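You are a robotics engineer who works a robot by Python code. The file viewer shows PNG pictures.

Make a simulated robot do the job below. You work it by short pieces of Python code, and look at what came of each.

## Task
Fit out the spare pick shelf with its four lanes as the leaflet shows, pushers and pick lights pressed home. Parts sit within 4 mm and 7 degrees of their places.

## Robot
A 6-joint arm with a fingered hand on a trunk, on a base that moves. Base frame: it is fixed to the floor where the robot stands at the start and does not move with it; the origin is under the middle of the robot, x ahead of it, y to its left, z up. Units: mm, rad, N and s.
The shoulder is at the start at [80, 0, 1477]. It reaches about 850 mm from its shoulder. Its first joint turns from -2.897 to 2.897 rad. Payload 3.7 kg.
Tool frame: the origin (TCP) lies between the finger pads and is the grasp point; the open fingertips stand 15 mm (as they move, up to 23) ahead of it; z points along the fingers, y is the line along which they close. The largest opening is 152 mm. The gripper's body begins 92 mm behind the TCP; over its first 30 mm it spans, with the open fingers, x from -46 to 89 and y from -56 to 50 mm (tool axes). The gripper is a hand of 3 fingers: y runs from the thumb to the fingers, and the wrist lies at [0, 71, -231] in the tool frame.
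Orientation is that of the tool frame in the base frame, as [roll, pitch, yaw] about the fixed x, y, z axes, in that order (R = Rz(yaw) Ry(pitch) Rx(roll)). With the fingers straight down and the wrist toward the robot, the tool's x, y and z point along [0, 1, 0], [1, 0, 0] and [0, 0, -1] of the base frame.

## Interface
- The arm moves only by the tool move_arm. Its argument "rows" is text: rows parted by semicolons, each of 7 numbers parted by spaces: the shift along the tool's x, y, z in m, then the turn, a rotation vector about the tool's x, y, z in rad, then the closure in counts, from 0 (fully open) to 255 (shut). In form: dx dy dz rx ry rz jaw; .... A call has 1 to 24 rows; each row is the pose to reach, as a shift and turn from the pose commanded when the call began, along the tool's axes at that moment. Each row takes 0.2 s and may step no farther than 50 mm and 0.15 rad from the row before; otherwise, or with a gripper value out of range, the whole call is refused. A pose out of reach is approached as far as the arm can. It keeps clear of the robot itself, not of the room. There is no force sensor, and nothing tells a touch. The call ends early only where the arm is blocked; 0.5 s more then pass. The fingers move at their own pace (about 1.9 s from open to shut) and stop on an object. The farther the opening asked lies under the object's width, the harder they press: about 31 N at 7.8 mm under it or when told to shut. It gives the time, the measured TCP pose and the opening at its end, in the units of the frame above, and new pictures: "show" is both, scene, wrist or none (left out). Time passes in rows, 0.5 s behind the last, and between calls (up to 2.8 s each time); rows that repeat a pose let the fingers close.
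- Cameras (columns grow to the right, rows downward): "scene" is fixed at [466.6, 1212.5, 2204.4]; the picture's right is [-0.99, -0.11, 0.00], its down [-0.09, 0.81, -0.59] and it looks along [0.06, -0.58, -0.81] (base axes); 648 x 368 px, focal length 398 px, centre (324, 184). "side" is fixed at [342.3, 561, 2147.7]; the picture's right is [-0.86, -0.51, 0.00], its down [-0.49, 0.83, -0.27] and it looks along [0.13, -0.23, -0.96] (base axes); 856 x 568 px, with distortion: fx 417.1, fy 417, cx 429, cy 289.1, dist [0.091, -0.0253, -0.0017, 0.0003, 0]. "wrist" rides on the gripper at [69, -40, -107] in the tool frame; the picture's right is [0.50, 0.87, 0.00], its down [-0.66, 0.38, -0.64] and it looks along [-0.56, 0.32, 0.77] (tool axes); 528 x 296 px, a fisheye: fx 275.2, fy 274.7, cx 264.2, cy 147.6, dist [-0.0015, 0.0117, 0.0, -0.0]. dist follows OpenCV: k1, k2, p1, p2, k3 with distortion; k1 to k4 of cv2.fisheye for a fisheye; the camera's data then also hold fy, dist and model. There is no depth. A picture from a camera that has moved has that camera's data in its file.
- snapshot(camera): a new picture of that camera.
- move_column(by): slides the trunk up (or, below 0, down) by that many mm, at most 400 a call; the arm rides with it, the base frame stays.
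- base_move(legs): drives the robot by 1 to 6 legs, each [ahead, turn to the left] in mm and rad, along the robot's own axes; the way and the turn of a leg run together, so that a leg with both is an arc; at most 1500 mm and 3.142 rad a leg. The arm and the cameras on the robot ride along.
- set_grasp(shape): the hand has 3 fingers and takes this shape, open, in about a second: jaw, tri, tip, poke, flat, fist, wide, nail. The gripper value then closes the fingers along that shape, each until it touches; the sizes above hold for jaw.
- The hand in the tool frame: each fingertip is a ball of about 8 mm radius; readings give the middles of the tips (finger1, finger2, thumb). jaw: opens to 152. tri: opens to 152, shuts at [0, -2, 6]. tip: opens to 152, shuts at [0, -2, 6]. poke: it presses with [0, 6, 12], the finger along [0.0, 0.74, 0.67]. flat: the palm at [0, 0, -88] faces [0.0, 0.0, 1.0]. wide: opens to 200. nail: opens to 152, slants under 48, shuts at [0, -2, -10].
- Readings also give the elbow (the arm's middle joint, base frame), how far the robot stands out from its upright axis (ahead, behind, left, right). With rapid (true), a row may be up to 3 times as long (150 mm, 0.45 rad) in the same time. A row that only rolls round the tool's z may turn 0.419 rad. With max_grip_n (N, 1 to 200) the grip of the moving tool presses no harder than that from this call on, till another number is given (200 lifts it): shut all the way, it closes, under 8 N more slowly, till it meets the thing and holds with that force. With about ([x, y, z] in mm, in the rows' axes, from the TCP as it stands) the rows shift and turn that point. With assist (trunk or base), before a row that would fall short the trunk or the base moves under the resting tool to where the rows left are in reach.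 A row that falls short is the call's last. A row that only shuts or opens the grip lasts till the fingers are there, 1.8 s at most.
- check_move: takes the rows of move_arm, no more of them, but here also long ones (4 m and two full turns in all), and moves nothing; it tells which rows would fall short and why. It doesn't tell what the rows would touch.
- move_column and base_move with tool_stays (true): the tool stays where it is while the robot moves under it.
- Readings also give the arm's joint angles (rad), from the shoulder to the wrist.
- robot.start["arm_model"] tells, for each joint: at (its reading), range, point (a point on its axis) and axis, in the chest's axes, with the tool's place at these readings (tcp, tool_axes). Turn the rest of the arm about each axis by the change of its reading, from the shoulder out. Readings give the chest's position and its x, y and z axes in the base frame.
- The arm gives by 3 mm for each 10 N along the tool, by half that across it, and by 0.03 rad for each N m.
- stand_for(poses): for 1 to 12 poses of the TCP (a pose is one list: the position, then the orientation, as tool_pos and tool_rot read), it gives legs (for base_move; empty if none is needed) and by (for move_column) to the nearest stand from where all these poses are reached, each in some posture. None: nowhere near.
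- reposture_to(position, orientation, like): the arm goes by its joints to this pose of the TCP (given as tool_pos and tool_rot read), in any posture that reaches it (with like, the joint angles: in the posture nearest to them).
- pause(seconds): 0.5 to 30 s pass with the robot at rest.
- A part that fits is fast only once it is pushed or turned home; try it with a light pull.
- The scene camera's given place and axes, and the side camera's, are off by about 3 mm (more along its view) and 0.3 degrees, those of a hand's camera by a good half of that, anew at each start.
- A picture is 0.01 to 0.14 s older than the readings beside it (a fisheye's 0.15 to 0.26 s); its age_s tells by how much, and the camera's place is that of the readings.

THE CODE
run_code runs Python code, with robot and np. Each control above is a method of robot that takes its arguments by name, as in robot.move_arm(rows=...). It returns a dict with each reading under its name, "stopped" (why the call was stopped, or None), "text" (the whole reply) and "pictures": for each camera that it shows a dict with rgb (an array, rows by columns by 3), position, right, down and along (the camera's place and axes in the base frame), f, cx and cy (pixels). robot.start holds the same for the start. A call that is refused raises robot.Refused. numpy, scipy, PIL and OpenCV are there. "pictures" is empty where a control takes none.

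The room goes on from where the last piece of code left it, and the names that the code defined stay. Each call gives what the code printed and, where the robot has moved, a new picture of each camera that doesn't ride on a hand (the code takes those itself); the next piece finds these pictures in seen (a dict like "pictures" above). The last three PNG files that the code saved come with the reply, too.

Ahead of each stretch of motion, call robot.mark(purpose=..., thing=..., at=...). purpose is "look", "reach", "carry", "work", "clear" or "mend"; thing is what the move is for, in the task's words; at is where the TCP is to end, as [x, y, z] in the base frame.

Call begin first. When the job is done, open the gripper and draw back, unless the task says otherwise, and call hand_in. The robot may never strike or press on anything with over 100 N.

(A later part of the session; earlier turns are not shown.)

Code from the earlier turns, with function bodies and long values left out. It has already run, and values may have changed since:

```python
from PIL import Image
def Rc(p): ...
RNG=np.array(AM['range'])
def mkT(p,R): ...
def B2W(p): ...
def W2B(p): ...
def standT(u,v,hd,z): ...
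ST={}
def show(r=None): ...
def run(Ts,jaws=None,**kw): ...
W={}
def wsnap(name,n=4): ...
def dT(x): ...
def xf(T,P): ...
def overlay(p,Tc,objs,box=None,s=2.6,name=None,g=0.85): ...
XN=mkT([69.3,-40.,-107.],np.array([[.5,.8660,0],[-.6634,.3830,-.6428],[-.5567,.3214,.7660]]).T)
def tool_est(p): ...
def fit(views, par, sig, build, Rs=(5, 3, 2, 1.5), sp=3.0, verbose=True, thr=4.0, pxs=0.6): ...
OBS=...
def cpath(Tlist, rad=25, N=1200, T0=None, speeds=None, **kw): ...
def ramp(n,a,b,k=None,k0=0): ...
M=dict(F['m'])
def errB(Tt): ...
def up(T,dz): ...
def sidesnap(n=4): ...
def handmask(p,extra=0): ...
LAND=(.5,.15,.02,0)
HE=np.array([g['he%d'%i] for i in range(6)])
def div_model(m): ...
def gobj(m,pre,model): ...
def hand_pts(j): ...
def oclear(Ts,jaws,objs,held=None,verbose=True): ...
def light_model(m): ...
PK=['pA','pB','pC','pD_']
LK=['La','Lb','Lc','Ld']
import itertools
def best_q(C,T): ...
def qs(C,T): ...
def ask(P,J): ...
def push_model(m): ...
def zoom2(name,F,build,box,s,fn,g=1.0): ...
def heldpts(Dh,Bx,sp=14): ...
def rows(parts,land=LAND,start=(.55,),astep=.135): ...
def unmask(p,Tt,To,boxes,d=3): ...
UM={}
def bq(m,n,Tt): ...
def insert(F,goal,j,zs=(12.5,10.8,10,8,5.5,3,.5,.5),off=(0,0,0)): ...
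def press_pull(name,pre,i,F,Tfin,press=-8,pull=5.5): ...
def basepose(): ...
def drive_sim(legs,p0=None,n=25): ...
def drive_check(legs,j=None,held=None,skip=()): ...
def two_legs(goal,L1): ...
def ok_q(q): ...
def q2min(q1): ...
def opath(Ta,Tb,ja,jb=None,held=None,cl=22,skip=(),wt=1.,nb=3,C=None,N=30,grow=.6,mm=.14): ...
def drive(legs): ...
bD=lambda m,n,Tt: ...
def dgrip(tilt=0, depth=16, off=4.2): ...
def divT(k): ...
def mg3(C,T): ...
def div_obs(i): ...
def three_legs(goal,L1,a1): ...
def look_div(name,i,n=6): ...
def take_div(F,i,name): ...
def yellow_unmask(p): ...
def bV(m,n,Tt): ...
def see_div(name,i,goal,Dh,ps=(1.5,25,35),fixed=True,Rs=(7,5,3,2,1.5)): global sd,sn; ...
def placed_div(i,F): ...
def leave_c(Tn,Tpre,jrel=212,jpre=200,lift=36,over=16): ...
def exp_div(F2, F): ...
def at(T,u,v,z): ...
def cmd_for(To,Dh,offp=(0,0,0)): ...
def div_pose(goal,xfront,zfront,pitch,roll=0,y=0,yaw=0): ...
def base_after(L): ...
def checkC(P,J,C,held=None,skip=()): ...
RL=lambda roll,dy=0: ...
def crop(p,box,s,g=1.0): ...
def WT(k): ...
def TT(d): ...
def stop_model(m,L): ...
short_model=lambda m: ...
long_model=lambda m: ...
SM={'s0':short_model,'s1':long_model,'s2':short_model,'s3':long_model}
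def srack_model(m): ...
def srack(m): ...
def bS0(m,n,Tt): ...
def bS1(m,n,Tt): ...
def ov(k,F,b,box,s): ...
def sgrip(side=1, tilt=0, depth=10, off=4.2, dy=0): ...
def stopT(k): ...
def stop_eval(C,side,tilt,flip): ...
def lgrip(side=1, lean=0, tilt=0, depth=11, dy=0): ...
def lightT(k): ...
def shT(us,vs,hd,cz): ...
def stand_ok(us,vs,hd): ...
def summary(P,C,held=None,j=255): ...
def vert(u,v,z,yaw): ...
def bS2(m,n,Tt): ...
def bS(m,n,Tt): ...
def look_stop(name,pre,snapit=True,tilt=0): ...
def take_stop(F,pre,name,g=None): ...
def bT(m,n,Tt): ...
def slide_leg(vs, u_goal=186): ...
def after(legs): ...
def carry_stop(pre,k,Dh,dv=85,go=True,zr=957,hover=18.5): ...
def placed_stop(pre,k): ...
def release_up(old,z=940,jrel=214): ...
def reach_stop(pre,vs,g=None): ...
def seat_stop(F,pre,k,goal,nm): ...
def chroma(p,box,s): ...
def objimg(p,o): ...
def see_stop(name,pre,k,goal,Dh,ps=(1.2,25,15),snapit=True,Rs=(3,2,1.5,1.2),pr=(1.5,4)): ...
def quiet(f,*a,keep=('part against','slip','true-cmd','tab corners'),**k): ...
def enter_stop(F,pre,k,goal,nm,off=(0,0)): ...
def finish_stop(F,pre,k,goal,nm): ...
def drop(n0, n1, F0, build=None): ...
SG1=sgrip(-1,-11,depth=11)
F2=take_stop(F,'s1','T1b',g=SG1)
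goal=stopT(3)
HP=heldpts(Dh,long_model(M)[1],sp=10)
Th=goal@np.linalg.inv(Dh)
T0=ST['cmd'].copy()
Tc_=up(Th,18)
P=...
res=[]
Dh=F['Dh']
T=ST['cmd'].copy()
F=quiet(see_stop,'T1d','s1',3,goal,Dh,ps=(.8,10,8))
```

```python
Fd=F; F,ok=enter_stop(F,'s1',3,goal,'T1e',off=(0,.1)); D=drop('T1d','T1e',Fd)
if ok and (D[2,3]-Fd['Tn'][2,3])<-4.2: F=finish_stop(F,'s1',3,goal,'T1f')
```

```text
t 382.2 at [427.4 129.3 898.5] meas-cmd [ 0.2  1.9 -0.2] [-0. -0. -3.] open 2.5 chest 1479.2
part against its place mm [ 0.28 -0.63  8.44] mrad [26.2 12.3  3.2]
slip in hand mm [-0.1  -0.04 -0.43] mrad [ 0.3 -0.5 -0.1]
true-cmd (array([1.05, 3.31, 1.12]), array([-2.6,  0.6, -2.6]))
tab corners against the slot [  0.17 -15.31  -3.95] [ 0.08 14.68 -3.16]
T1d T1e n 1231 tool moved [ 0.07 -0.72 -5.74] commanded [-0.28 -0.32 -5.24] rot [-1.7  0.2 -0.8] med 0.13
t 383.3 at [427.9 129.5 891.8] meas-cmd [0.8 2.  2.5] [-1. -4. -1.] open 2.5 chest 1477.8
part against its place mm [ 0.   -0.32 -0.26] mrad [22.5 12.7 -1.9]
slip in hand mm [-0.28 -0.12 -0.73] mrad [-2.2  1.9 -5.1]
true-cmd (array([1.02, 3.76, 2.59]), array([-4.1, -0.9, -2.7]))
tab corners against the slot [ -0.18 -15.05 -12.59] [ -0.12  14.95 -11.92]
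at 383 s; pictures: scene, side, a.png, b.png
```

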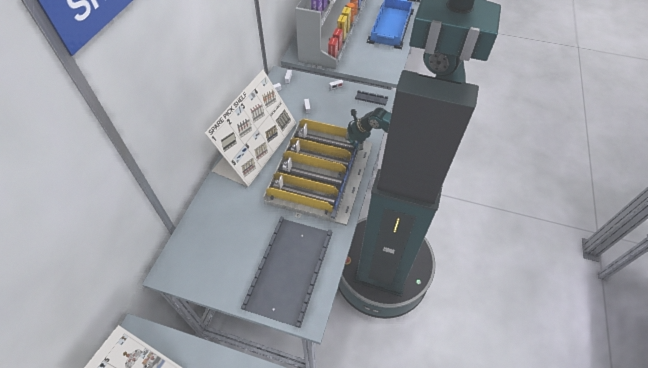

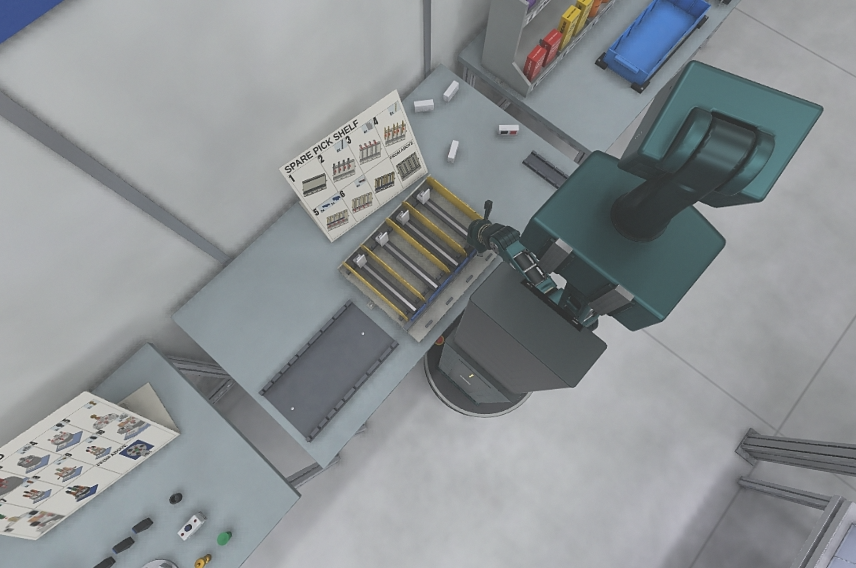

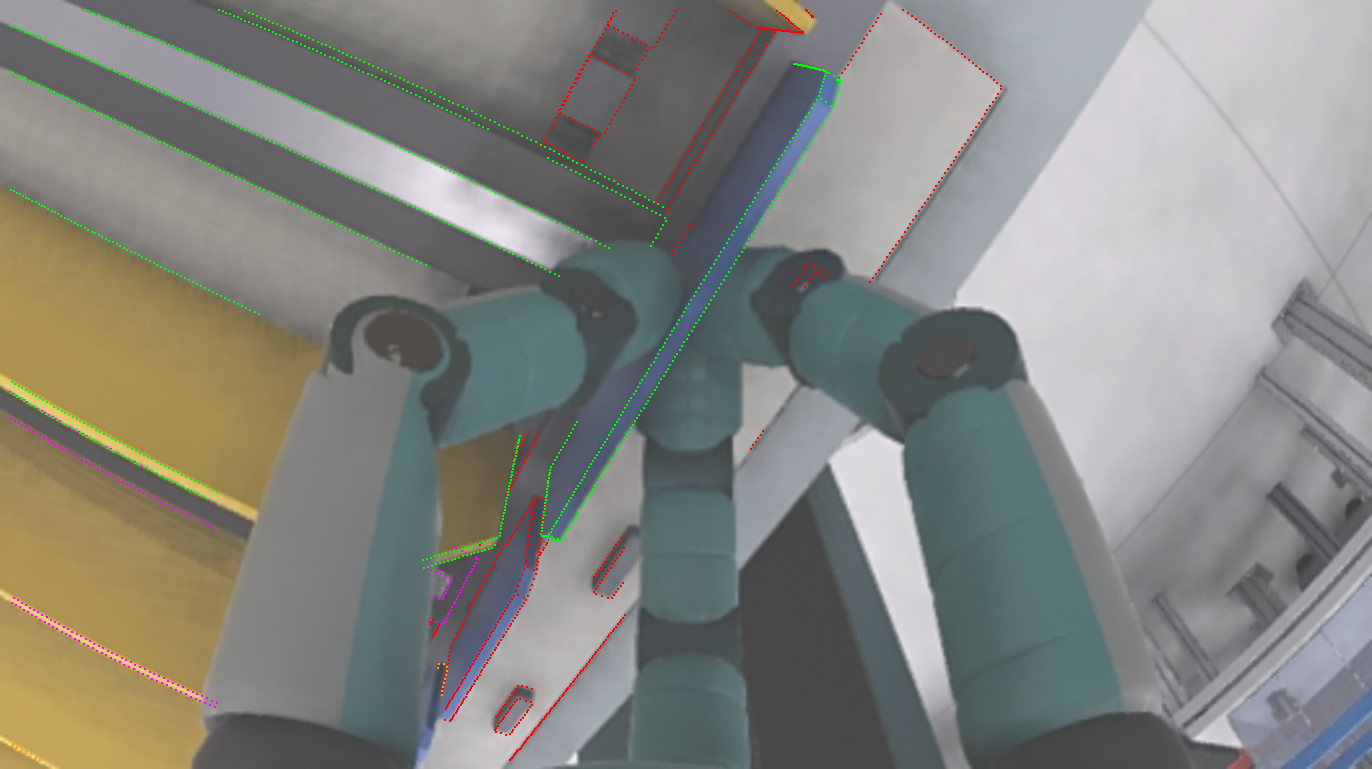

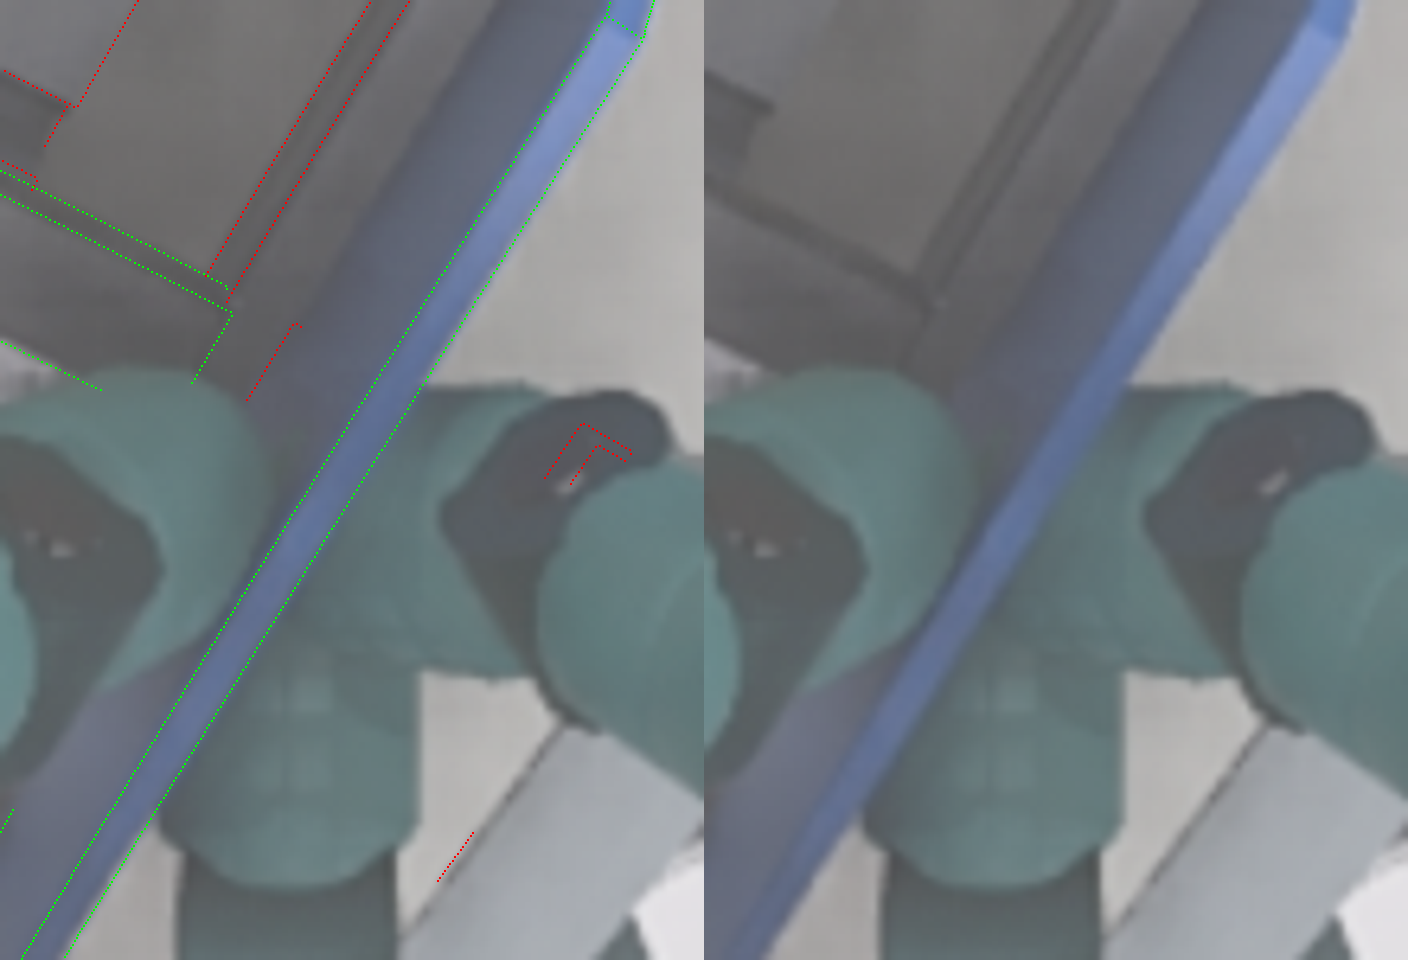

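```python
def light_table(us,vs,hd,czs=(1478,1445,1410),tls=(-10,-5,0,5,10),leans=(6,10,14)):
    Cs={cz:shT(us,vs,hd,cz) for cz in czs}; pk={};pl={}
    for ln in leans:
        for tl in tls:
            g=lgrip(1,ln,tl,depth=13)
            for cz in czs:
                for k in LK: T=gobj(M,k,light_model)[0]@g; pk[k,ln,tl,cz]=min(mg3(Cs[cz],up(T,z)) for z in(0,25))
                for j in range(4): T=lightT(j)@g; pl[j,ln,tl,cz]=min(mg3(Cs[cz],up(T,z)) for z in(-8,20))
    return {(k,j):max((round(float(min(pk[k,ln,tl,cz],pl[j,ln,tl,cz])),2),-ln,-abs(tl),tl,cz) for ln in leans for tl in tls for cz in czs) for k in LK for j in range(4)}
for us,vs,hd in[(447,30,0),(430,10,0),(410,10,0),(410,30,0),(390,5,0),(430,20,10),(440,45,15),(410,25,15),(400,-10,-12),(430,55,0)]:
    Tt=light_table(us,vs,hd); best=max((min(Tt[k,j][0] for k,j in zip(LK,pm)),sum(Tt[k,j][0] for k,j in zip(LK,pm)),pm) for pm in itertools.permutations(range(4)))
    print((us,vs,hd),stand_ok(us,vs,hd),best[2],[(k,j,Tt[k,j][0],'lean',-Tt[k,j][1],'tilt',Tt[k,j][3],Tt[k,j][4]) for k,j in zip(LK,best[2])])
```

```text
(447, 30, 0) True (2, 0, 1, 3) [('La', 2, 0.05, 'lean', 14, 'tilt', -5, 1478), ('Lb', 0, 0.43, 'lean', 14, 'tilt', -5, 1478), ('Lc', 1, 0.34, 'lean', 10, 'tilt', 10, 1410), ('Ld', 3, 0.06, 'lean', 6, 'tilt', -10, 1445)]
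(430, 10, 0) True (3, 1, 0, 2) [('La', 3, 0.03, 'lean', 14, 'tilt', -10, 1478), ('Lb', 1, 0.41, 'lean', 14, 'tilt', 0, 1478), ('Lc', 0, 0.37, 'lean', 6, 'tilt', 10, 1410), ('Ld', 2, 0.23, 'lean', 6, 'tilt', 5, 1410)]
(410, 10, 0) True (3, 1, 2, 0) [('La', 3, 0.05, 'lean', 14, 'tilt', -5, 1478), ('Lb', 1, 0.42, 'lean', 14, 'tilt', 5, 1478), ('Lc', 2, 0.24, 'lean', 6, 'tilt', 10, 1410), ('Ld', 0, 0.23, 'lean', 6, 'tilt', -5, 1410)]
(410, 30, 0) True (2, 1, 3, 0) [('La', 2, 0.09, 'lean', 14, 'tilt', 10, 1478), ('Lb', 1, 0.44, 'lean', 14, 'tilt', 5, 1478), ('Lc', 3, -1.0, 'lean', 6, 'tilt', 0, 1478), ('Ld', 0, 0.17, 'lean', 6, 'tilt', -10, 1410)]
(390, 5, 0) True (3, 0, 2, 1) [('La', 3, 0.07, 'lean', 14, 'tilt', -5, 1478), ('Lb', 0, 0.51, 'lean', 14, 'tilt', 0, 1478), ('Lc', 2, -1.0, 'lean', 6, 'tilt', 0, 1478), ('Ld', 1, -1.0, 'lean', 6, 'tilt', 0, 1478)]
(430, 20, 10) False (3, 0, 1, 2) [('La', 3, 0.05, 'lean', 14, 'tilt', -10, 1478), ('Lb', 0, 0.49, 'lean', 14, 'tilt', -5, 1478), ('Lc', 1, 0.3, 'lean', 6, 'tilt', 10, 1410), ('Ld', 2, 0.23, 'lean', 6, 'tilt', 5, 1410)]
(440, 45, 15) False (2, 3, 1, 0) [('La', 2, 0.08, 'lean', 14, 'tilt', -5, 1478), ('Lb', 3, 0.09, 'lean', 6, 'tilt', -10, 1478), ('Lc', 1, 0.32, 'lean', 6, 'tilt', 10, 1410), ('Ld', 0, 0.29, 'lean', 6, 'tilt', 5, 1410)]
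(410, 25, 15) False (3, 1, 2, 0) [('La', 3, 0.08, 'lean', 14, 'tilt', -10, 1478), ('Lb', 1, 0.45, 'lean', 14, 'tilt', 5, 1478), ('Lc', 2, 0.05, 'lean', 6, 'tilt', 10, 1410), ('Ld', 0, 0.2, 'lean', 6, 'tilt', -5, 1410)]
(400, -10, -12) True (3, 1, 2, 0) [('La', 3, 0.04, 'lean', 14, 'tilt', -10, 1478), ('Lb', 1, 0.43, 'lean', 14, 'tilt', 5, 1478), ('Lc', 2, 0.22, 'lean', 6, 'tilt', 10, 1410), ('Ld', 0, 0.27, 'lean', 6, 'tilt', -10, 1410)]
(430, 55, 0) True (3, 1, 2, 0) [('La', 3, 0.06, 'lean', 6, 'tilt', -10, 1478), ('Lb', 1, 0.41, 'lean', 14, 'tilt', 0, 1478), ('Lc', 2, 0.07, 'lean', 6, 'tilt', 10, 1410), ('Ld', 0, 0.22, 'lean', 6, 'tilt', 0, 1410)]
at 383 s; pictures: none, as the robot has not moved
```

```python
def best_grip(C,k,j,tls=(-10,-5,0,5,10),leans=(6,9,12)):
    out=[]
    for ln in leans:
        for tl in tls:
            g=lgrip(1,ln,tl,depth=13); T=gobj(M,k,light_model)[0]@g; a=min(mg3(C,up(T,z)) for z in(0,25))
            if a<0: out.append((-1,0,0,ln,tl)); continue
            T=lightT(j)@g; b=min(mg3(C,up(T,z)) for z in(-8,20)); out.append((round(float(min(a,b)-.004*abs(tl)-.004*ln),3),round(float(a),2),round(float(b),2),ln,tl))
    return max(out)
R_=[]
for hd in(-60,-50,-40,-30,-20):
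    for bu in range(150,290,15):
        bv=-304+np.sqrt(max(0,314**2-(377-bu)**2)); C=standT(bu,bv,hd,1478); us,vs=bu+80*np.cos(np.radians(hd)),bv+80*np.sin(np.radians(hd))
        if not stand_ok(us,vs,hd): continue
        for ja,jb in((3,2),(2,3)):
            a=best_grip(C,'La',ja); b=best_grip(C,'Lb',jb); R_.append((min(a[0],b[0]),bu,round(bv),hd,ja,a[1:],b[1:]))
R_.sort(reverse=True)
for x in R_[:8]: print(x)
R2=[]
for hd in(0,10,20):
    for bu in range(310,385,15):
        for bv in(8,30):
            us,vs=bu+80*np.cos(np.radians(hd)),bv+80*np.sin(np.radians(hd))
            if not stand_ok(us,vs,hd): continue
            for cz in(1440,1415,1390):
                C=standT(bu,bv,hd,cz)
                for ja,jb in((0,1),(1,0)):
                    a=best_grip(C,'Lc',ja,leans=(6,)); b=best_grip(C,'Ld',jb,leans=(6,)); R2.append((min(a[0],b[0]),bu,bv,hd,cz,ja,a[1:],b[1:]))
R2.sort(reverse=True)
for x in R2[:10]: print(x)
```

```text
(0.12, 225, -29, -50, 2, (0.16, 0.2, 9, 0), (0.37, 0.21, 12, 10))
(0.114, 210, -38, -30, 2, (0.17, 0.19, 9, 0), (0.41, 0.2, 12, 10))
(0.113, 210, -38, -20, 2, (0.17, 0.2, 12, 0), (0.44, 0.2, 12, 10))
(0.11, 210, -38, -40, 2, (0.18, 0.22, 12, 0), (0.38, 0.2, 12, 10))
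(0.105, 240, -21, -50, 2, (0.13, 0.18, 6, 0), (0.41, 0.18, 9, 10))
(0.105, 225, -29, -40, 2, (0.14, 0.2, 9, 0), (0.4, 0.22, 12, 10))
(0.104, 210, -38, -50, 2, (0.2, 0.23, 12, 0), (0.35, 0.19, 12, 10))
(0.102, 210, -38, -50, 3, (0.19, 0.19, 12, 10), (0.37, 0.27, 9, 10))
(0.36, 370, 8, 0, 1440, 1, (0.43, 0.43, 6, 10), (0.38, 0.41, 6, 0))
(0.29, 370, 8, 0, 1415, 1, (0.61, 0.35, 6, 10), (0.4, 0.42, 6, 10))
(0.29, 370, 8, 0, 1415, 0, (0.61, 0.42, 6, 10), (0.4, 0.35, 6, 10))
(0.289, 370, 30, 0, 1415, 1, (0.5, 0.35, 6, 10), (0.34, 0.34, 6, 5))
(0.278, 370, 8, 0, 1440, 0, (0.43, 0.49, 6, 10), (0.38, 0.3, 6, 0))
(0.265, 370, 30, 0, 1415, 0, (0.5, 0.39, 6, 10), (0.33, 0.35, 6, 10))
(0.262, 355, 8, 0, 1415, 1, (0.49, 0.33, 6, 10), (0.35, 0.35, 6, 5))
(0.257, 355, 8, 10, 1415, 1, (0.4, 0.32, 6, 10), (0.35, 0.28, 6, 0))
(0.25, 355, 30, 0, 1415, 1, (0.36, 0.32, 6, 10), (0.33, 0.27, 6, 0))
(0.233, 340, 8, 0, 1415, 1, (0.35, 0.3, 6, 10), (0.27, 0.29, 6, 0))
at 383 s; pictures: none, as the robot has not moved
```

```python
import inspect
print({k:np.round(v,0).tolist() for k,v in OBS.items()})
print({k:round(float(v),2) for k,v in M.items() if k[0] in 'lL'})
print(LK, UM.keys()); show()
```

```text
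{'bench': [[342, -330, 790], [1010, 940, 821]], 'deck': [[423, 47, 831], [726, 497, 851]], 'front': [[423.0, 47.0, 831.0], [469.0, 497.0, 868.0]], 'backcomb': [[688, 55, 831], [700, 488, 867]], 'back': [[720, 47, 831], [726, 497, 876]], 'ledge': [[375, 47, 831], [423, 497, 843]], 'tracks': [[423.0, 541.0, 820.0], [636.0, 774.0, 824.0]], 'trk0': [[440.0, 116.0, 850.0], [720.0, 148.0, 876.0]], 'stud0': [[680.0, 126.0, 850.0], [690.0, 138.0, 884.0]], 'trk1': [[440.0, 217.0, 850.0], [720.0, 249.0, 876.0]], 'stud1': [[680.0, 227.0, 850.0], [690.0, 239.0, 884.0]], 'trk2': [[440.0, 316.0, 850.0], [720.0, 348.0, 876.0]], 'stud2': [[680.0, 326.0, 850.0], [690.0, 338.0, 884.0]], 'bar1': [[423.0, 541.0, 820.0], [436.0, 774.0, 839.0]], 'bar2': [[624.0, 541.0, 820.0], [636.0, 774.0, 839.0]], 'trk3': [[440.0, 416.0, 850.0], [720.0, 448.0, 876.0]], 'stud3': [[680.0, 426.0, 850.0], [690.0, 438.0, 884.0]], 'La': [[609.0, -315.0, 821.0], [677.0, -253.0, 851.0]], 'Lb': [[711.0, -125.0, 821.0], [762.0, -52.0, 851.0]], 'Lc': [[886.0, -306.0, 821.0], [918.0, -233.0, 851.0]], 'Ld': [[907.0, -193.0, 821.0], [969.0, -125.0, 851.0]], 'pB': [[669.0, 315.0, 875.0], [699.0, 346.0, 937.0]], 'pC': [[668.0, 415.0, 875.0], [699.0, 447.0, 936.0]], 'pD_': [[668.0, 215.0, 875.0], [699.0, 247.0, 936.0]], 'pA': [[668.0, 115.0, 875.0], [698.0, 147.0, 936.0]], 'd4': [[442.0, 469.0, 851.0], [719.0, 473.0, 913.0]], 'd3': [[443.0, 389.0, 851.0], [720.0, 393.0, 913.0]], 'd2': [[441.0, 270.0, 851.0], [718.0, 274.0, 913.0]], 'd1': [[440.0, 189.0, 851.0], [717.0, 193.0, 913.0]], 'd0': [[441.0, 69.0, 851.0], [719.0, 73.0, 913.0]], 'srack': [[366, -279, 820], [530, -224, 839]], 's2': [[431.0, 397.0, 854.0], [434.0, 467.0, 897.0]], 's3': [[430.0, 277.0, 854.0], [434.0, 386.0, 897.0]], 's0': [[430.0, 197.0, 854.0], [433.0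, 267.0, 897.0]]}
{'lu': -188.92, 'lw': 6.89, 'll': 29.15, 'lz': -15.9, 'lt': -9.04, 'lD': 22.01, 'lL': 70.39, 'lH': 30.6, 'Lau': 643.15, 'Lav': -284.12, 'Laz': 820.8, 'Lay': -866.69, 'Lbu': 736.52, 'Lbv': -88.84, 'Lbz': 820.8, 'Lby': 3606.12, 'Lcu': 901.91, 'Lcv': -269.49, 'Lcz': 820.8, 'Lcy': 3286.54, 'Ldu': 938.1, 'Ldv': -159.44, 'Ldz': 820.8, 'Ldy': 2438.48}
['La', 'Lb', 'Lc', 'Ld'] dict_keys([<function push_model at 0x7fa1caea7c40>, <function div_model at 0x7fa1caecbf60>, <function <lambda> at 0x7fa1cacd9440>, <function <lambda> at 0x7fa1cacd99e0>])
t 383.3 stopped None tcpB [427.9 129.5 891.8] rot [-3.119, -0.191, -1.753] open 2.5 q [-1.335, -0.361, 0.0, 1.95, 0.042, -0.848, 2.794]
  tips [[5.7, 3.2, 5.2], [-5.6, 2.7, 5.6], [0.5, -9.8, 5.7]] base [182.1 293.7] -91.2 chest z 1477.8
at 383 s; pictures: none, as the robot has not moved
```

```python
placed_stop('s1',3); release_up('front stop',z=948)
show()
S=sidesnap(); 
Image.fromarray(S['rgb']).resize((1284,852),Image.BICUBIC).save('a.png')
wsnap('s1done',4); Image.fromarray(crop(W['s1done'],(0,0,528,296),2.4,.85)).save('b.png')
for L1,g in[(270,(215,-33,-45)),(260,(215,-33,-45))]:
    legs=two_legs(g,L1); print(legs); drive_check(legs)
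```

```text
t 385.8 at [427.1 130.4 949.8] meas-cmd [-0.   3.   1.8] [-0. -1. -4.] open 24.9 chest 1478.1
t 385.8 stopped None tcpB [427.1 130.4 949.8] rot [-3.122, -0.19, -1.755] open 24.9 q [-1.339, -0.365, 0.0, 2.173, 0.033, -1.07, 2.808]
  tips [[18.4, 10.2, 6.1], [-18.2, 10.4, 5.8], [-0.6, -19.8, 5.7]] base [182.1 293.7] -91.2 chest z 1478.1
[[270, 0.09269645047274473], [63.93094387389859, 0.7136644976624256]]
ends [215. -33.] -45.0 column to bench edge 39 base centre to leg 316 hand 23 d0
[[260, 0.06762442458125582], [74.7279357791071, 0.7387365235539152]]
ends [215. -33.] -45.0 column to bench edge 39 base centre to leg 316 hand 23 d0
at 386 s; pictures: scene, side, a.png, b.png
```

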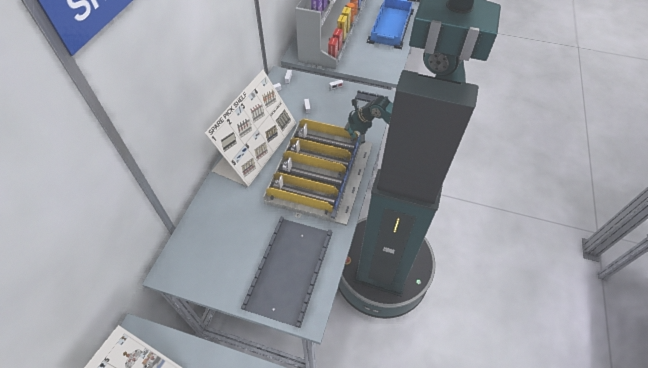

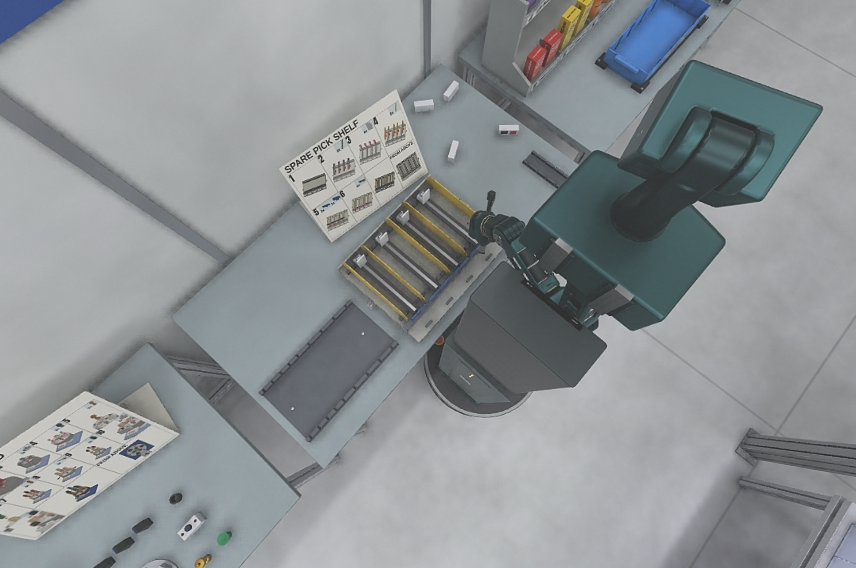

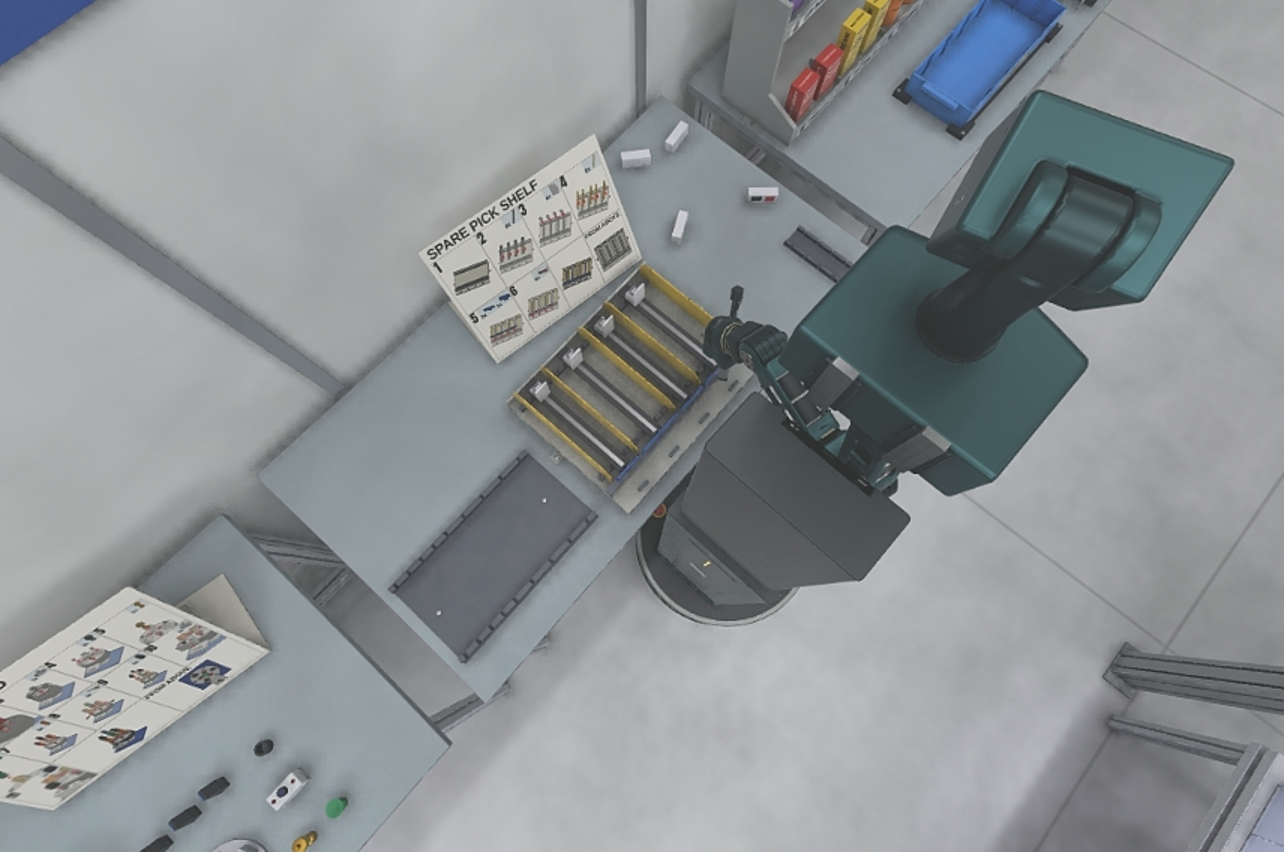

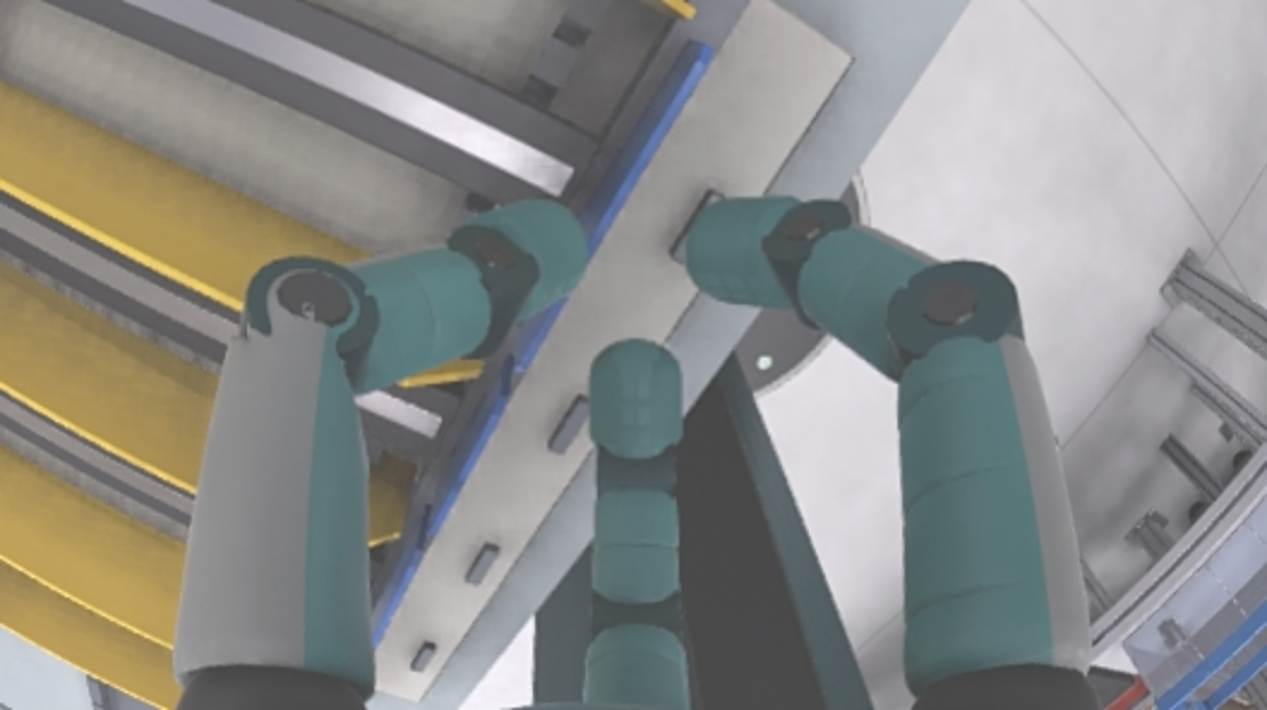

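```python
for g in[(215,-33,-45),(210,-38,-40),(225,-29,-50),(205,-42,-38),(220,-30,-45)]:
    C=standT(*g,1478); print(g,stand_ok(g[0]+80*np.cos(np.radians(g[2])),g[1]+80*np.sin(np.radians(g[2])),g[2]),'Lb',best_grip(C,'Lb',3),'La',best_grip(C,'La',2))
for g in[(370,12,0),(365,12,-5),(375,12,5)]:
  for cz in(1478,1445):
    C=standT(*g,cz); print(g,cz,stand_ok(g[0]+80*np.cos(np.radians(g[2])),g[1]+80*np.sin(np.radians(g[2])),g[2]),'Lc',best_grip(C,'Lc',1),'Ld',best_grip(C,'Ld',0))
```

```text
(215, -33, -45) True Lb (0.111, 0.38, 0.2, 12, 10) La (0.129, 0.17, 0.2, 9, 0)
(210, -38, -40) True Lb (0.11, 0.38, 0.2, 12, 10) La (0.129, 0.18, 0.22, 12, 0)
(225, -29, -50) True Lb (0.12, 0.37, 0.21, 12, 10) La (0.124, 0.16, 0.2, 9, 0)
(205, -42, -38) True Lb (0.107, 0.37, 0.19, 12, 10) La (0.137, 0.18, 0.22, 12, 0)
(220, -30, -45) True Lb (0.117, 0.38, 0.2, 12, 10) La (0.13, 0.17, 0.2, 9, 0)
(370, 12, 0) 1478 True Lc (-1, 0, 0, 12, 10) Ld (-1, 0, 0, 12, 10)
(370, 12, 0) 1445 True Lc (0.301, 0.37, 0.45, 6, 10) Ld (0.335, 0.36, 0.42, 6, 0)
(365, 12, -5) 1478 True Lc (-1, 0, 0, 12, 10) Ld (-1, 0, 0, 12, 10)
(365, 12, -5) 1445 True Lc (0.29, 0.35, 0.44, 6, 10) Ld (0.315, 0.36, 0.4, 6, -5)
(375, 12, 5) 1478 False Lc (-1, 0, 0, 12, 10) Ld (0.066, 0.13, 0.2, 6, -10)
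(375, 12, 5) 1445 False Lc (0.304, 0.37, 0.46, 6, 10) Ld (0.336, 0.36, 0.41, 6, 0)
at 386 s; pictures: none, as the robot has not moved
```

```python
C=standT(212,-36,-43,1478)
for k,j in[('Lb',3),('Lb',2),('La',2),('La',3)]:
    print(k,j)
    for ln in(6,8,10,12):
        s=''
        for tl in(-5,0,5,10):
            g=lgrip(1,ln,tl,depth=13); T=gobj(M,k,light_model)[0]@g; a=min(mg3(C,up(T,z)) for z in(0,25))
            T=lightT(j)@g; b=min(mg3(C,up(T,z)) for z in(-8,20)); s+='  t%d %.2f/%.2f'%(tl,a,b)
        print('  lean',ln,s)
g=lgrip(1,12,10,depth=13); print(qs(C,lightT(3)@g), best_q(C,lightT(3)@g).round(2)); print(RNG)
```

```text
Lb 3
  lean 6   t-5 0.46/0.01  t0 0.52/0.04  t5 0.47/0.07  t10 0.42/0.11
  lean 8   t-5 0.41/0.03  t0 0.49/0.06  t5 0.45/0.10  t10 0.40/0.14
  lean 10   t-5 0.33/0.05  t0 0.45/0.09  t5 0.43/0.13  t10 0.39/0.17
  lean 12   t-5 0.24/0.07  t0 0.38/0.11  t5 0.42/0.16  t10 0.37/0.20
Lb 2
  lean 6   t-5 0.46/0.15  t0 0.52/0.18  t5 0.47/0.21  t10 0.42/0.24
  lean 8   t-5 0.41/0.17  t0 0.49/0.19  t5 0.45/0.22  t10 0.40/0.26
  lean 10   t-5 0.33/0.18  t0 0.45/0.21  t5 0.43/0.24  t10 0.39/0.28
  lean 12   t-5 0.24/0.19  t0 0.38/0.22  t5 0.42/0.26  t10 0.37/0.30
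La 2
  lean 6   t-5 -1.00/0.15  t0 -1.00/0.18  t5 -1.00/0.21  t10 -1.00/0.24
  lean 8   t-5 -1.00/0.17  t0 -0.02/0.19  t5 0.18/0.22  t10 0.17/0.26
  lean 10   t-5 0.02/0.18  t0 0.18/0.21  t5 0.17/0.24  t10 0.17/0.28
  lean 12   t-5 0.19/0.19  t0 0.18/0.22  t5 0.17/0.26  t10 0.17/0.30
La 3
  lean 6   t-5 -1.00/0.01  t0 -1.00/0.04  t5 -1.00/0.07  t10 -1.00/0.11
  lean 8   t-5 -1.00/0.03  t0 -0.02/0.06  t5 0.18/0.10  t10 0.17/0.14
  lean 10   t-5 0.02/0.05  t0 0.18/0.09  t5 0.17/0.13  t10 0.17/0.17
  lean 12   t-5 0.19/0.07  t0 0.18/0.11  t5 0.17/0.16  t10 0.17/0.20
m0.27 q4 1.73 q6 -1.74 q7 0.85 [-1.64 -0.18  0.    1.73  0.48 -1.74  0.85]
[[-2.86234  2.86234]
 [-1.15192  2.16421]
 [ 0.       0.     ]
 [ 0.03491  2.56563]
 [-2.86234  2.86234]
 [-2.00713  0.95993]
 [-3.00197  3.00197]]
at 386 s; pictures: none, as the robot has not moved
```

```python
legs=two_legs((213,-34,-44),250); print(legs); O=drive_check(legs)
C2,Sh=after(legs); gLb=lgrip(1,10,8,depth=13); G=gobj(M,'Lb',light_model)[0]@gLb
robot.mark(purpose='reach',thing='pick light',at=G[:3,3].round().tolist())
drive(legs)
print('Lb',best_grip(ST['C'],'Lb',3),'La',best_grip(ST['C'],'La',2))
```

```text
[[250, 0.023731501719451226], [86.81612851507629, 0.8000827389356635]]
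ends [213. -34.] -44.0 column to bench edge 39 base centre to leg 316 hand 23 d0
t 389.9 stopped None tcpB [500.9  39.2 950.4] rot [-3.121, -0.191, -0.911] open 24.9 q [-1.333, -0.365, 0.0, 2.173, 0.038, -1.07, 2.803]
  tips [[18.4, 10.2, 6.1], [-18.2, 10.4, 5.8], [-0.6, -19.8, 5.7]] base [217.5 -34. ] -42.5 chest z 1477.6
Lb (0.114, 0.38, 0.2, 12, 10) La (0.133, 0.17, 0.2, 9, 0)
at 390 s; pictures: scene, side
```

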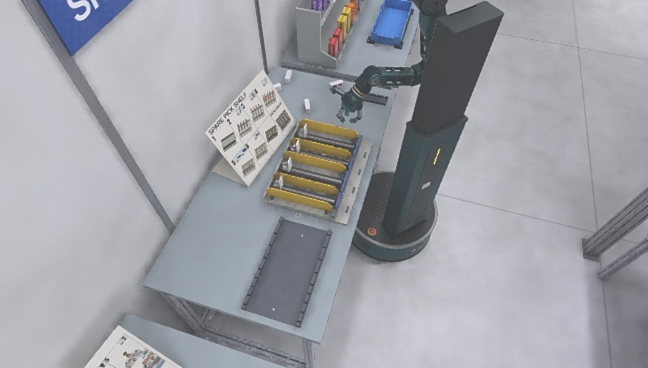

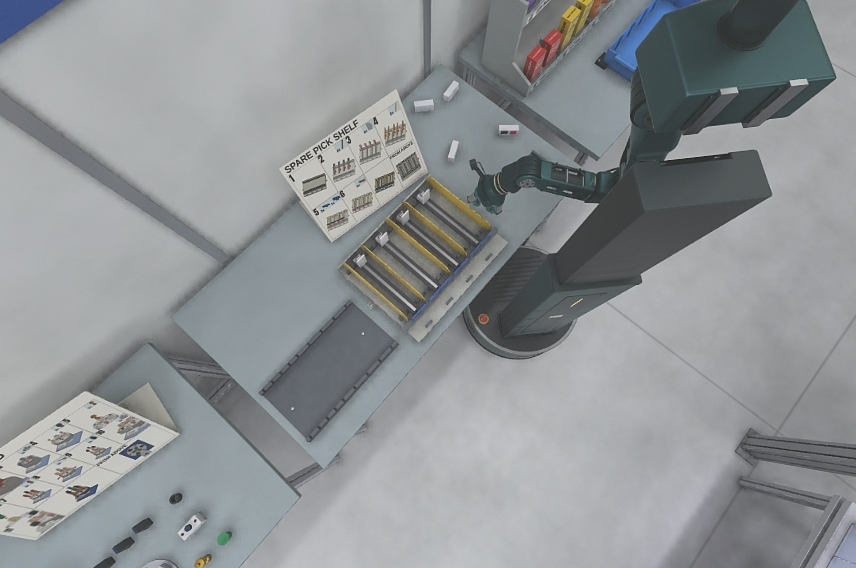

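```python
gLb=lgrip(1,10,8,depth=13); G=gobj(M,'Lb',light_model)[0]@gLb; Tpre=up(G,36)
D=opath(ST['cmd'],Tpre,214,156); P=rows([(D,46)]); J=ramp(len(P),214,156,k=len(P)-2,k0=1)
checkC(P,J,ST['C']); ask(P,J)
oclear([up(G,z) for z in(36,24,12,0)],156,[gobj(M,'Lb',light_model)])
for j in(156,184,190,197): print(j,oclear([lightT(3)@gLb],j,[gobj(M,'s1',SM['s1']),gobj(M,'d0',div_model),gobj(M,'d1',div_model),(lightT(3),*light_model(M))],verbose=False).round(1))
print(W2B(xf(G,hand_pts(156)[[0,7,14],:3])).round(1))
```

```text
0 [512.  35. 948.] tilt 9 m 0.20 [-1.27 -0.33  2.15  0.08 -1.1   2.81] 27 d0
1 [538.  23. 943.] tilt 4 m 0.22 [-1.12 -0.25  2.08  0.17 -1.15  2.78] 31 d0
2 [574.   3. 934.] tilt 1 m 0.25 [-0.97 -0.15  1.97  0.23 -1.17  2.75] 46 d0
3 [610. -16. 924.] tilt 1 m 0.29 [-0.88 -0.07  1.85  0.26 -1.14  2.72] 62 d0
4 [647. -37. 917.] tilt 1 m 0.32 [-0.81  0.03  1.71  0.28 -1.11  2.68] 68 Lb
5 [683. -58. 908.] tilt 3 m 0.35 [-0.76  0.15  1.54  0.27 -1.08  2.65] 42 Lb
6 [715. -80. 891.] tilt 8 m 0.39 [-0.76  0.28  1.3   0.2  -1.02  2.62] 22 Lb
7 [728. -88. 883.] tilt 12 m 0.40 [-0.77  0.35  1.16  0.16 -0.98  2.6 ] 11 Lb
8 [731. -90. 881.] tilt 13 m 0.41 [-0.77  0.37  1.13  0.14 -0.97  2.6 ] 9 Lb
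9 [731. -90. 880.] tilt 13 m 0.41 [-0.77  0.37  1.12  0.14 -0.97  2.6 ] 8 Lb
10 [731. -90. 880.] tilt 13 m 0.41 [-0.77  0.37  1.12  0.14 -0.97  2.6 ] 8 Lb
every row is in reach
fingertips at the last pose, as now bent (base frame): [[697.0, -249.0, 877.0], [687.0, -215.0, 872.0], [720.0, -224.0, 869.0]]
[[17.5  9.2  6.3  4.7]]
156 [[ 1.8 10.9 21.4  4.7]]
184 [[ 3.8 12.3 25.4  0.8]]
190 [[ 4.2 12.6 26.  -0.1]]
197 [[ 4.3 12.9 26.7 -1. ]]
[[ 729.5 -128.8  846.2]
 [ 698.8  -71.3  837.2]
 [ 764.3  -74.9  831.8]]
at 390 s; pictures: scene, side
```

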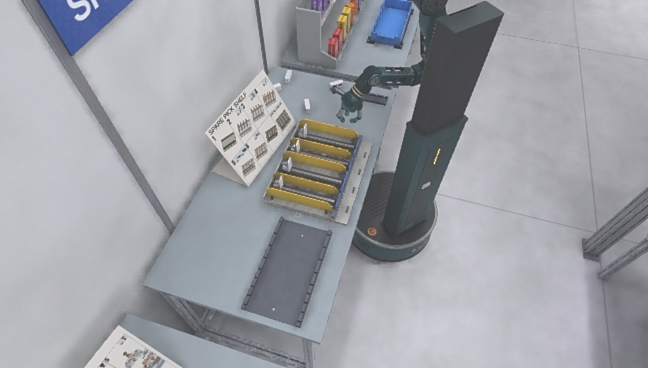

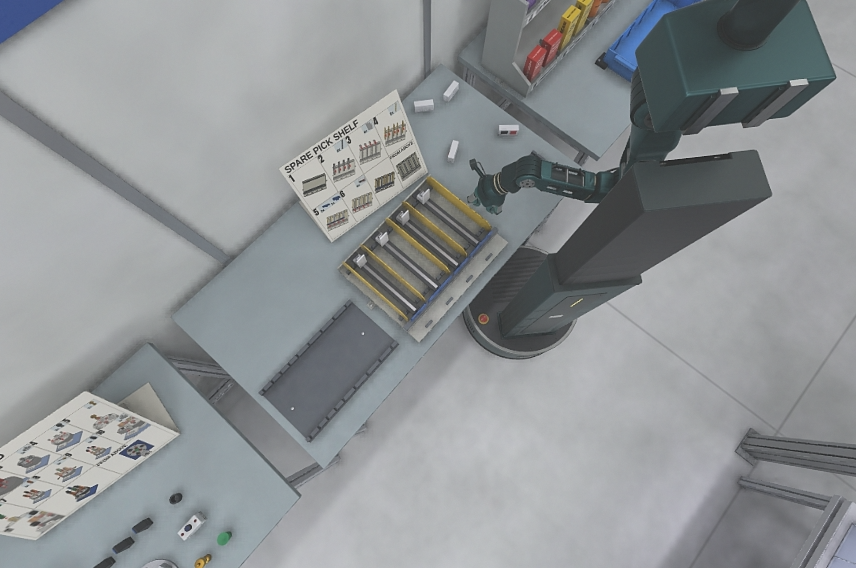

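```python
robot.mark(purpose='reach',thing='pick light',at=G[:3,3].round().tolist())
P=P[:-1]; P[-1]=Tpre; J=J[:-1]; run(P,J); show()
def bL(m,n,Tt): return bT(m,n,Tt)+[gobj(m,k,push_model) for k in PK]+[gobj(m,k,light_model) for k in LK]
wsnap('Lb0',6); Image.fromarray(crop(W['Lb0'],(0,0,528,296),2.4,.85)).save('c.png')
p=W['Lb0']; overlay(p,tool_est(p)@XN@dT(HE),bL(M,'Lb0',0),name='a.png')
```

```text
t 392.2 at [732.5 -92.3 879.7] meas-cmd [ 1.  -1.8 -0.5] [ 6.  5. -2.] open 58.2 chest 1478.4
t 392.2 stopped None tcpB [732.5 -92.3 879.7] rot [2.964, -0.13, -1.274] open 58.2 q [-0.764, 0.379, 0.0, 1.101, 0.148, -0.963, 2.588]
  tips [[32.5, 18.8, 6.2], [-31.9, 19.6, 5.5], [-0.1, -38.1, 5.6]] base [217.5 -34. ] -42.5 chest z 1478.4
at 392 s; pictures: scene, side, c.png, a.png
```

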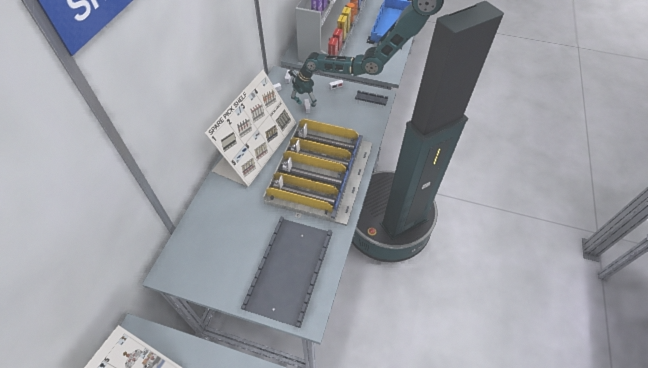

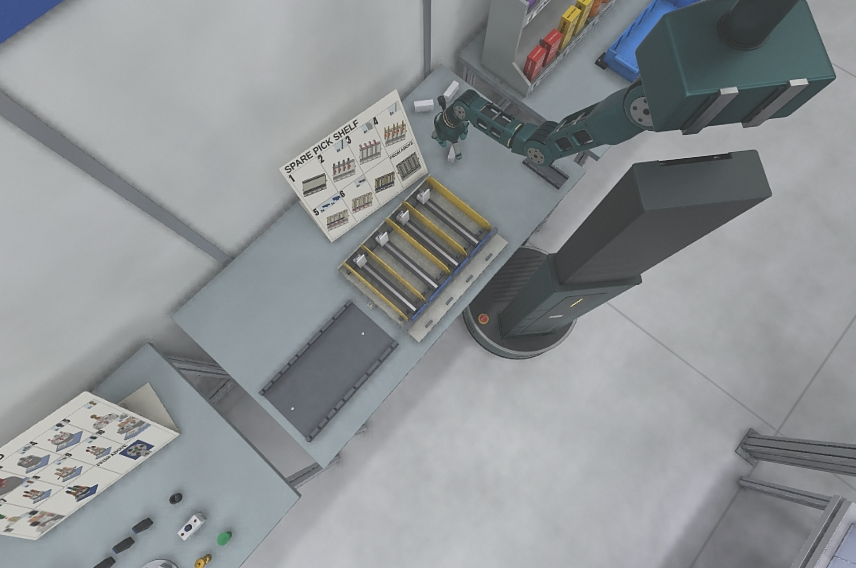

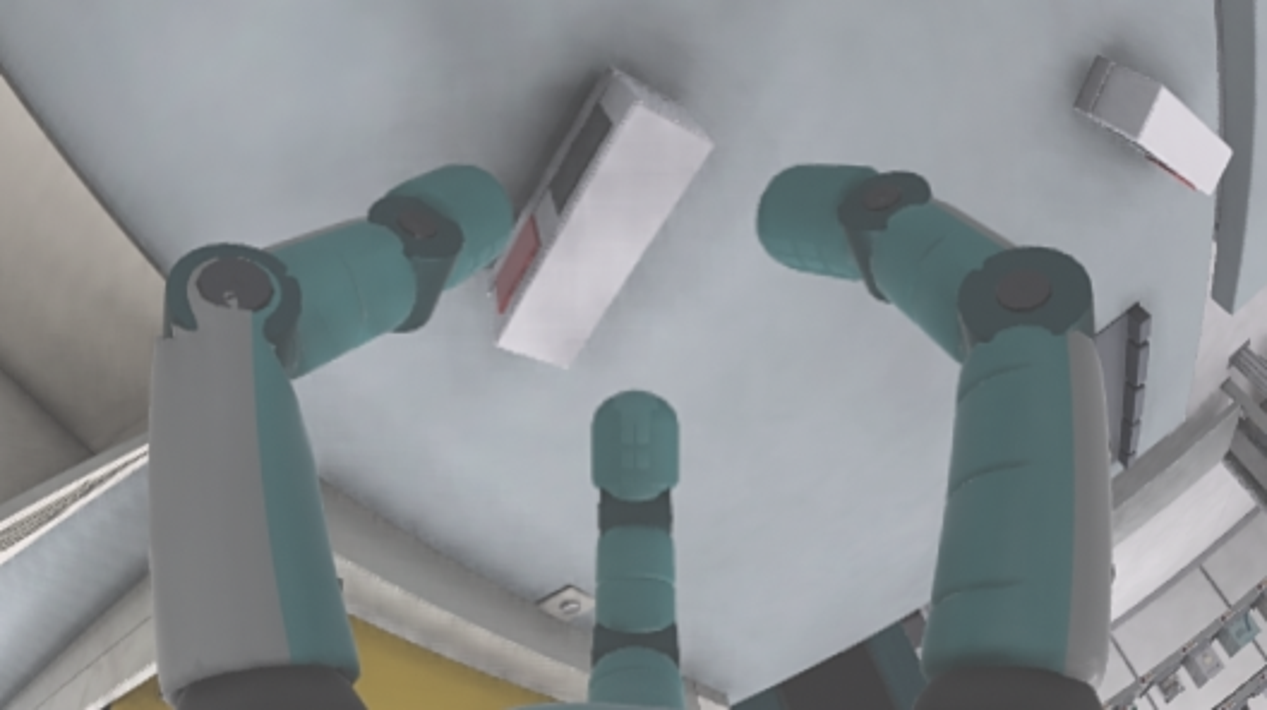

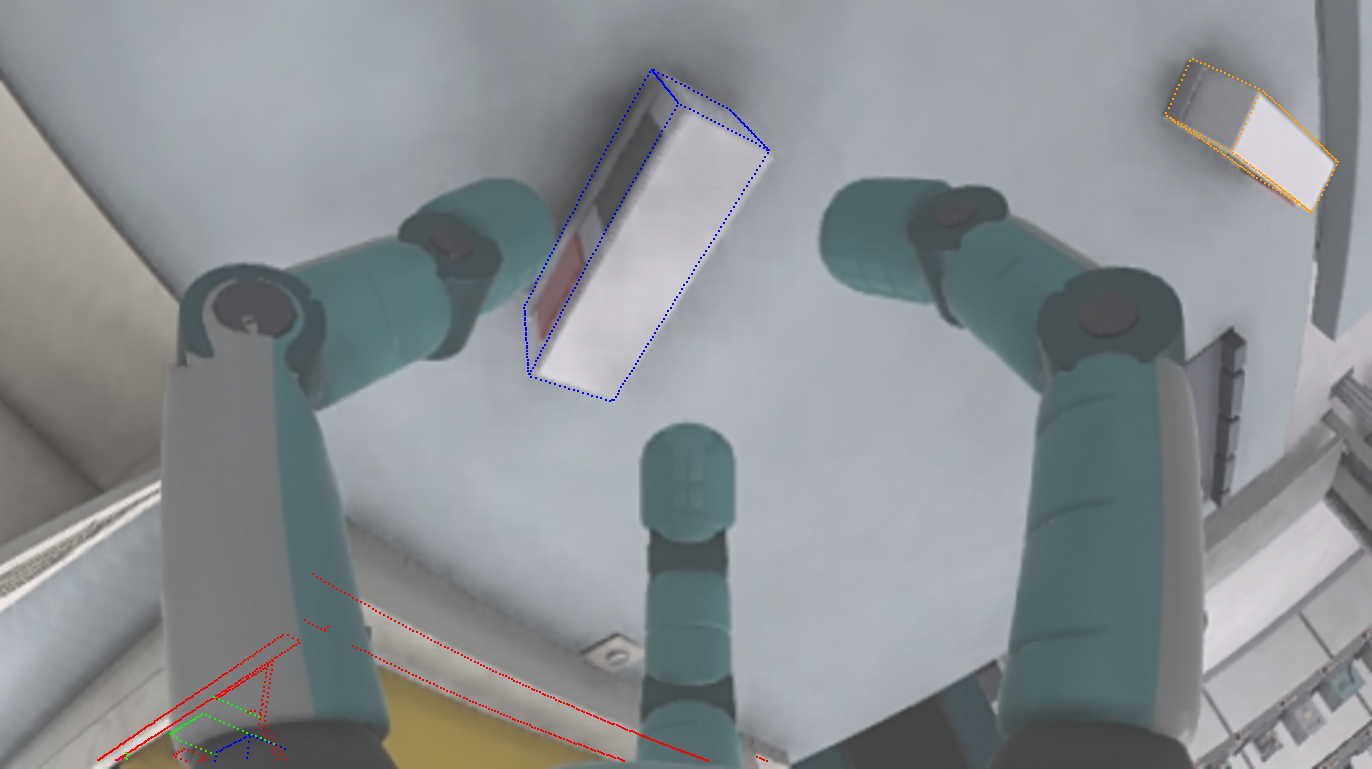

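```python
p=W['Lb0']; p['mask']=handmask(p)
Image.fromarray(np.hstack([crop(p,(190,15,310,165),6,.9),crop(p,(420,10,528,160),6,.9)])).save('c.png')
bLL=lambda m,n,Tt:[gobj(m,k,light_model) for k in LK]
sg={'Lbu':3,'Lbv':3,'Lby':50,'Lau':3,'Lav':3,'Lay':50,'lD':2,'lL':1.5,'lH':1.5}
F=fit([('Lb0',p,(.7,2))],M,sg,bLL,Rs=(5,3,2,1.5),thr=3,sp=1.2)
zoom2('Lb0',F,bLL,(190,15,310,165),5.5,'b.png'); print(errB(F['Tt']['Lb0']))
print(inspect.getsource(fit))
```

```text
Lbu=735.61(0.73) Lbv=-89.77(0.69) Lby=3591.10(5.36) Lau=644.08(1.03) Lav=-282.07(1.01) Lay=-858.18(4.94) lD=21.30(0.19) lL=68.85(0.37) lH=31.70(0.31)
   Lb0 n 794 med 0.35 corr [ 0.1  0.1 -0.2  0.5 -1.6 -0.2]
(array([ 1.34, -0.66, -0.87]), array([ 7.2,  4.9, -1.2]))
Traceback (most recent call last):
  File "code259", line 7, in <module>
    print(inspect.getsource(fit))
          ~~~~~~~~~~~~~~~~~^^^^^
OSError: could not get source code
at 392 s; pictures: c.png, b.png
```

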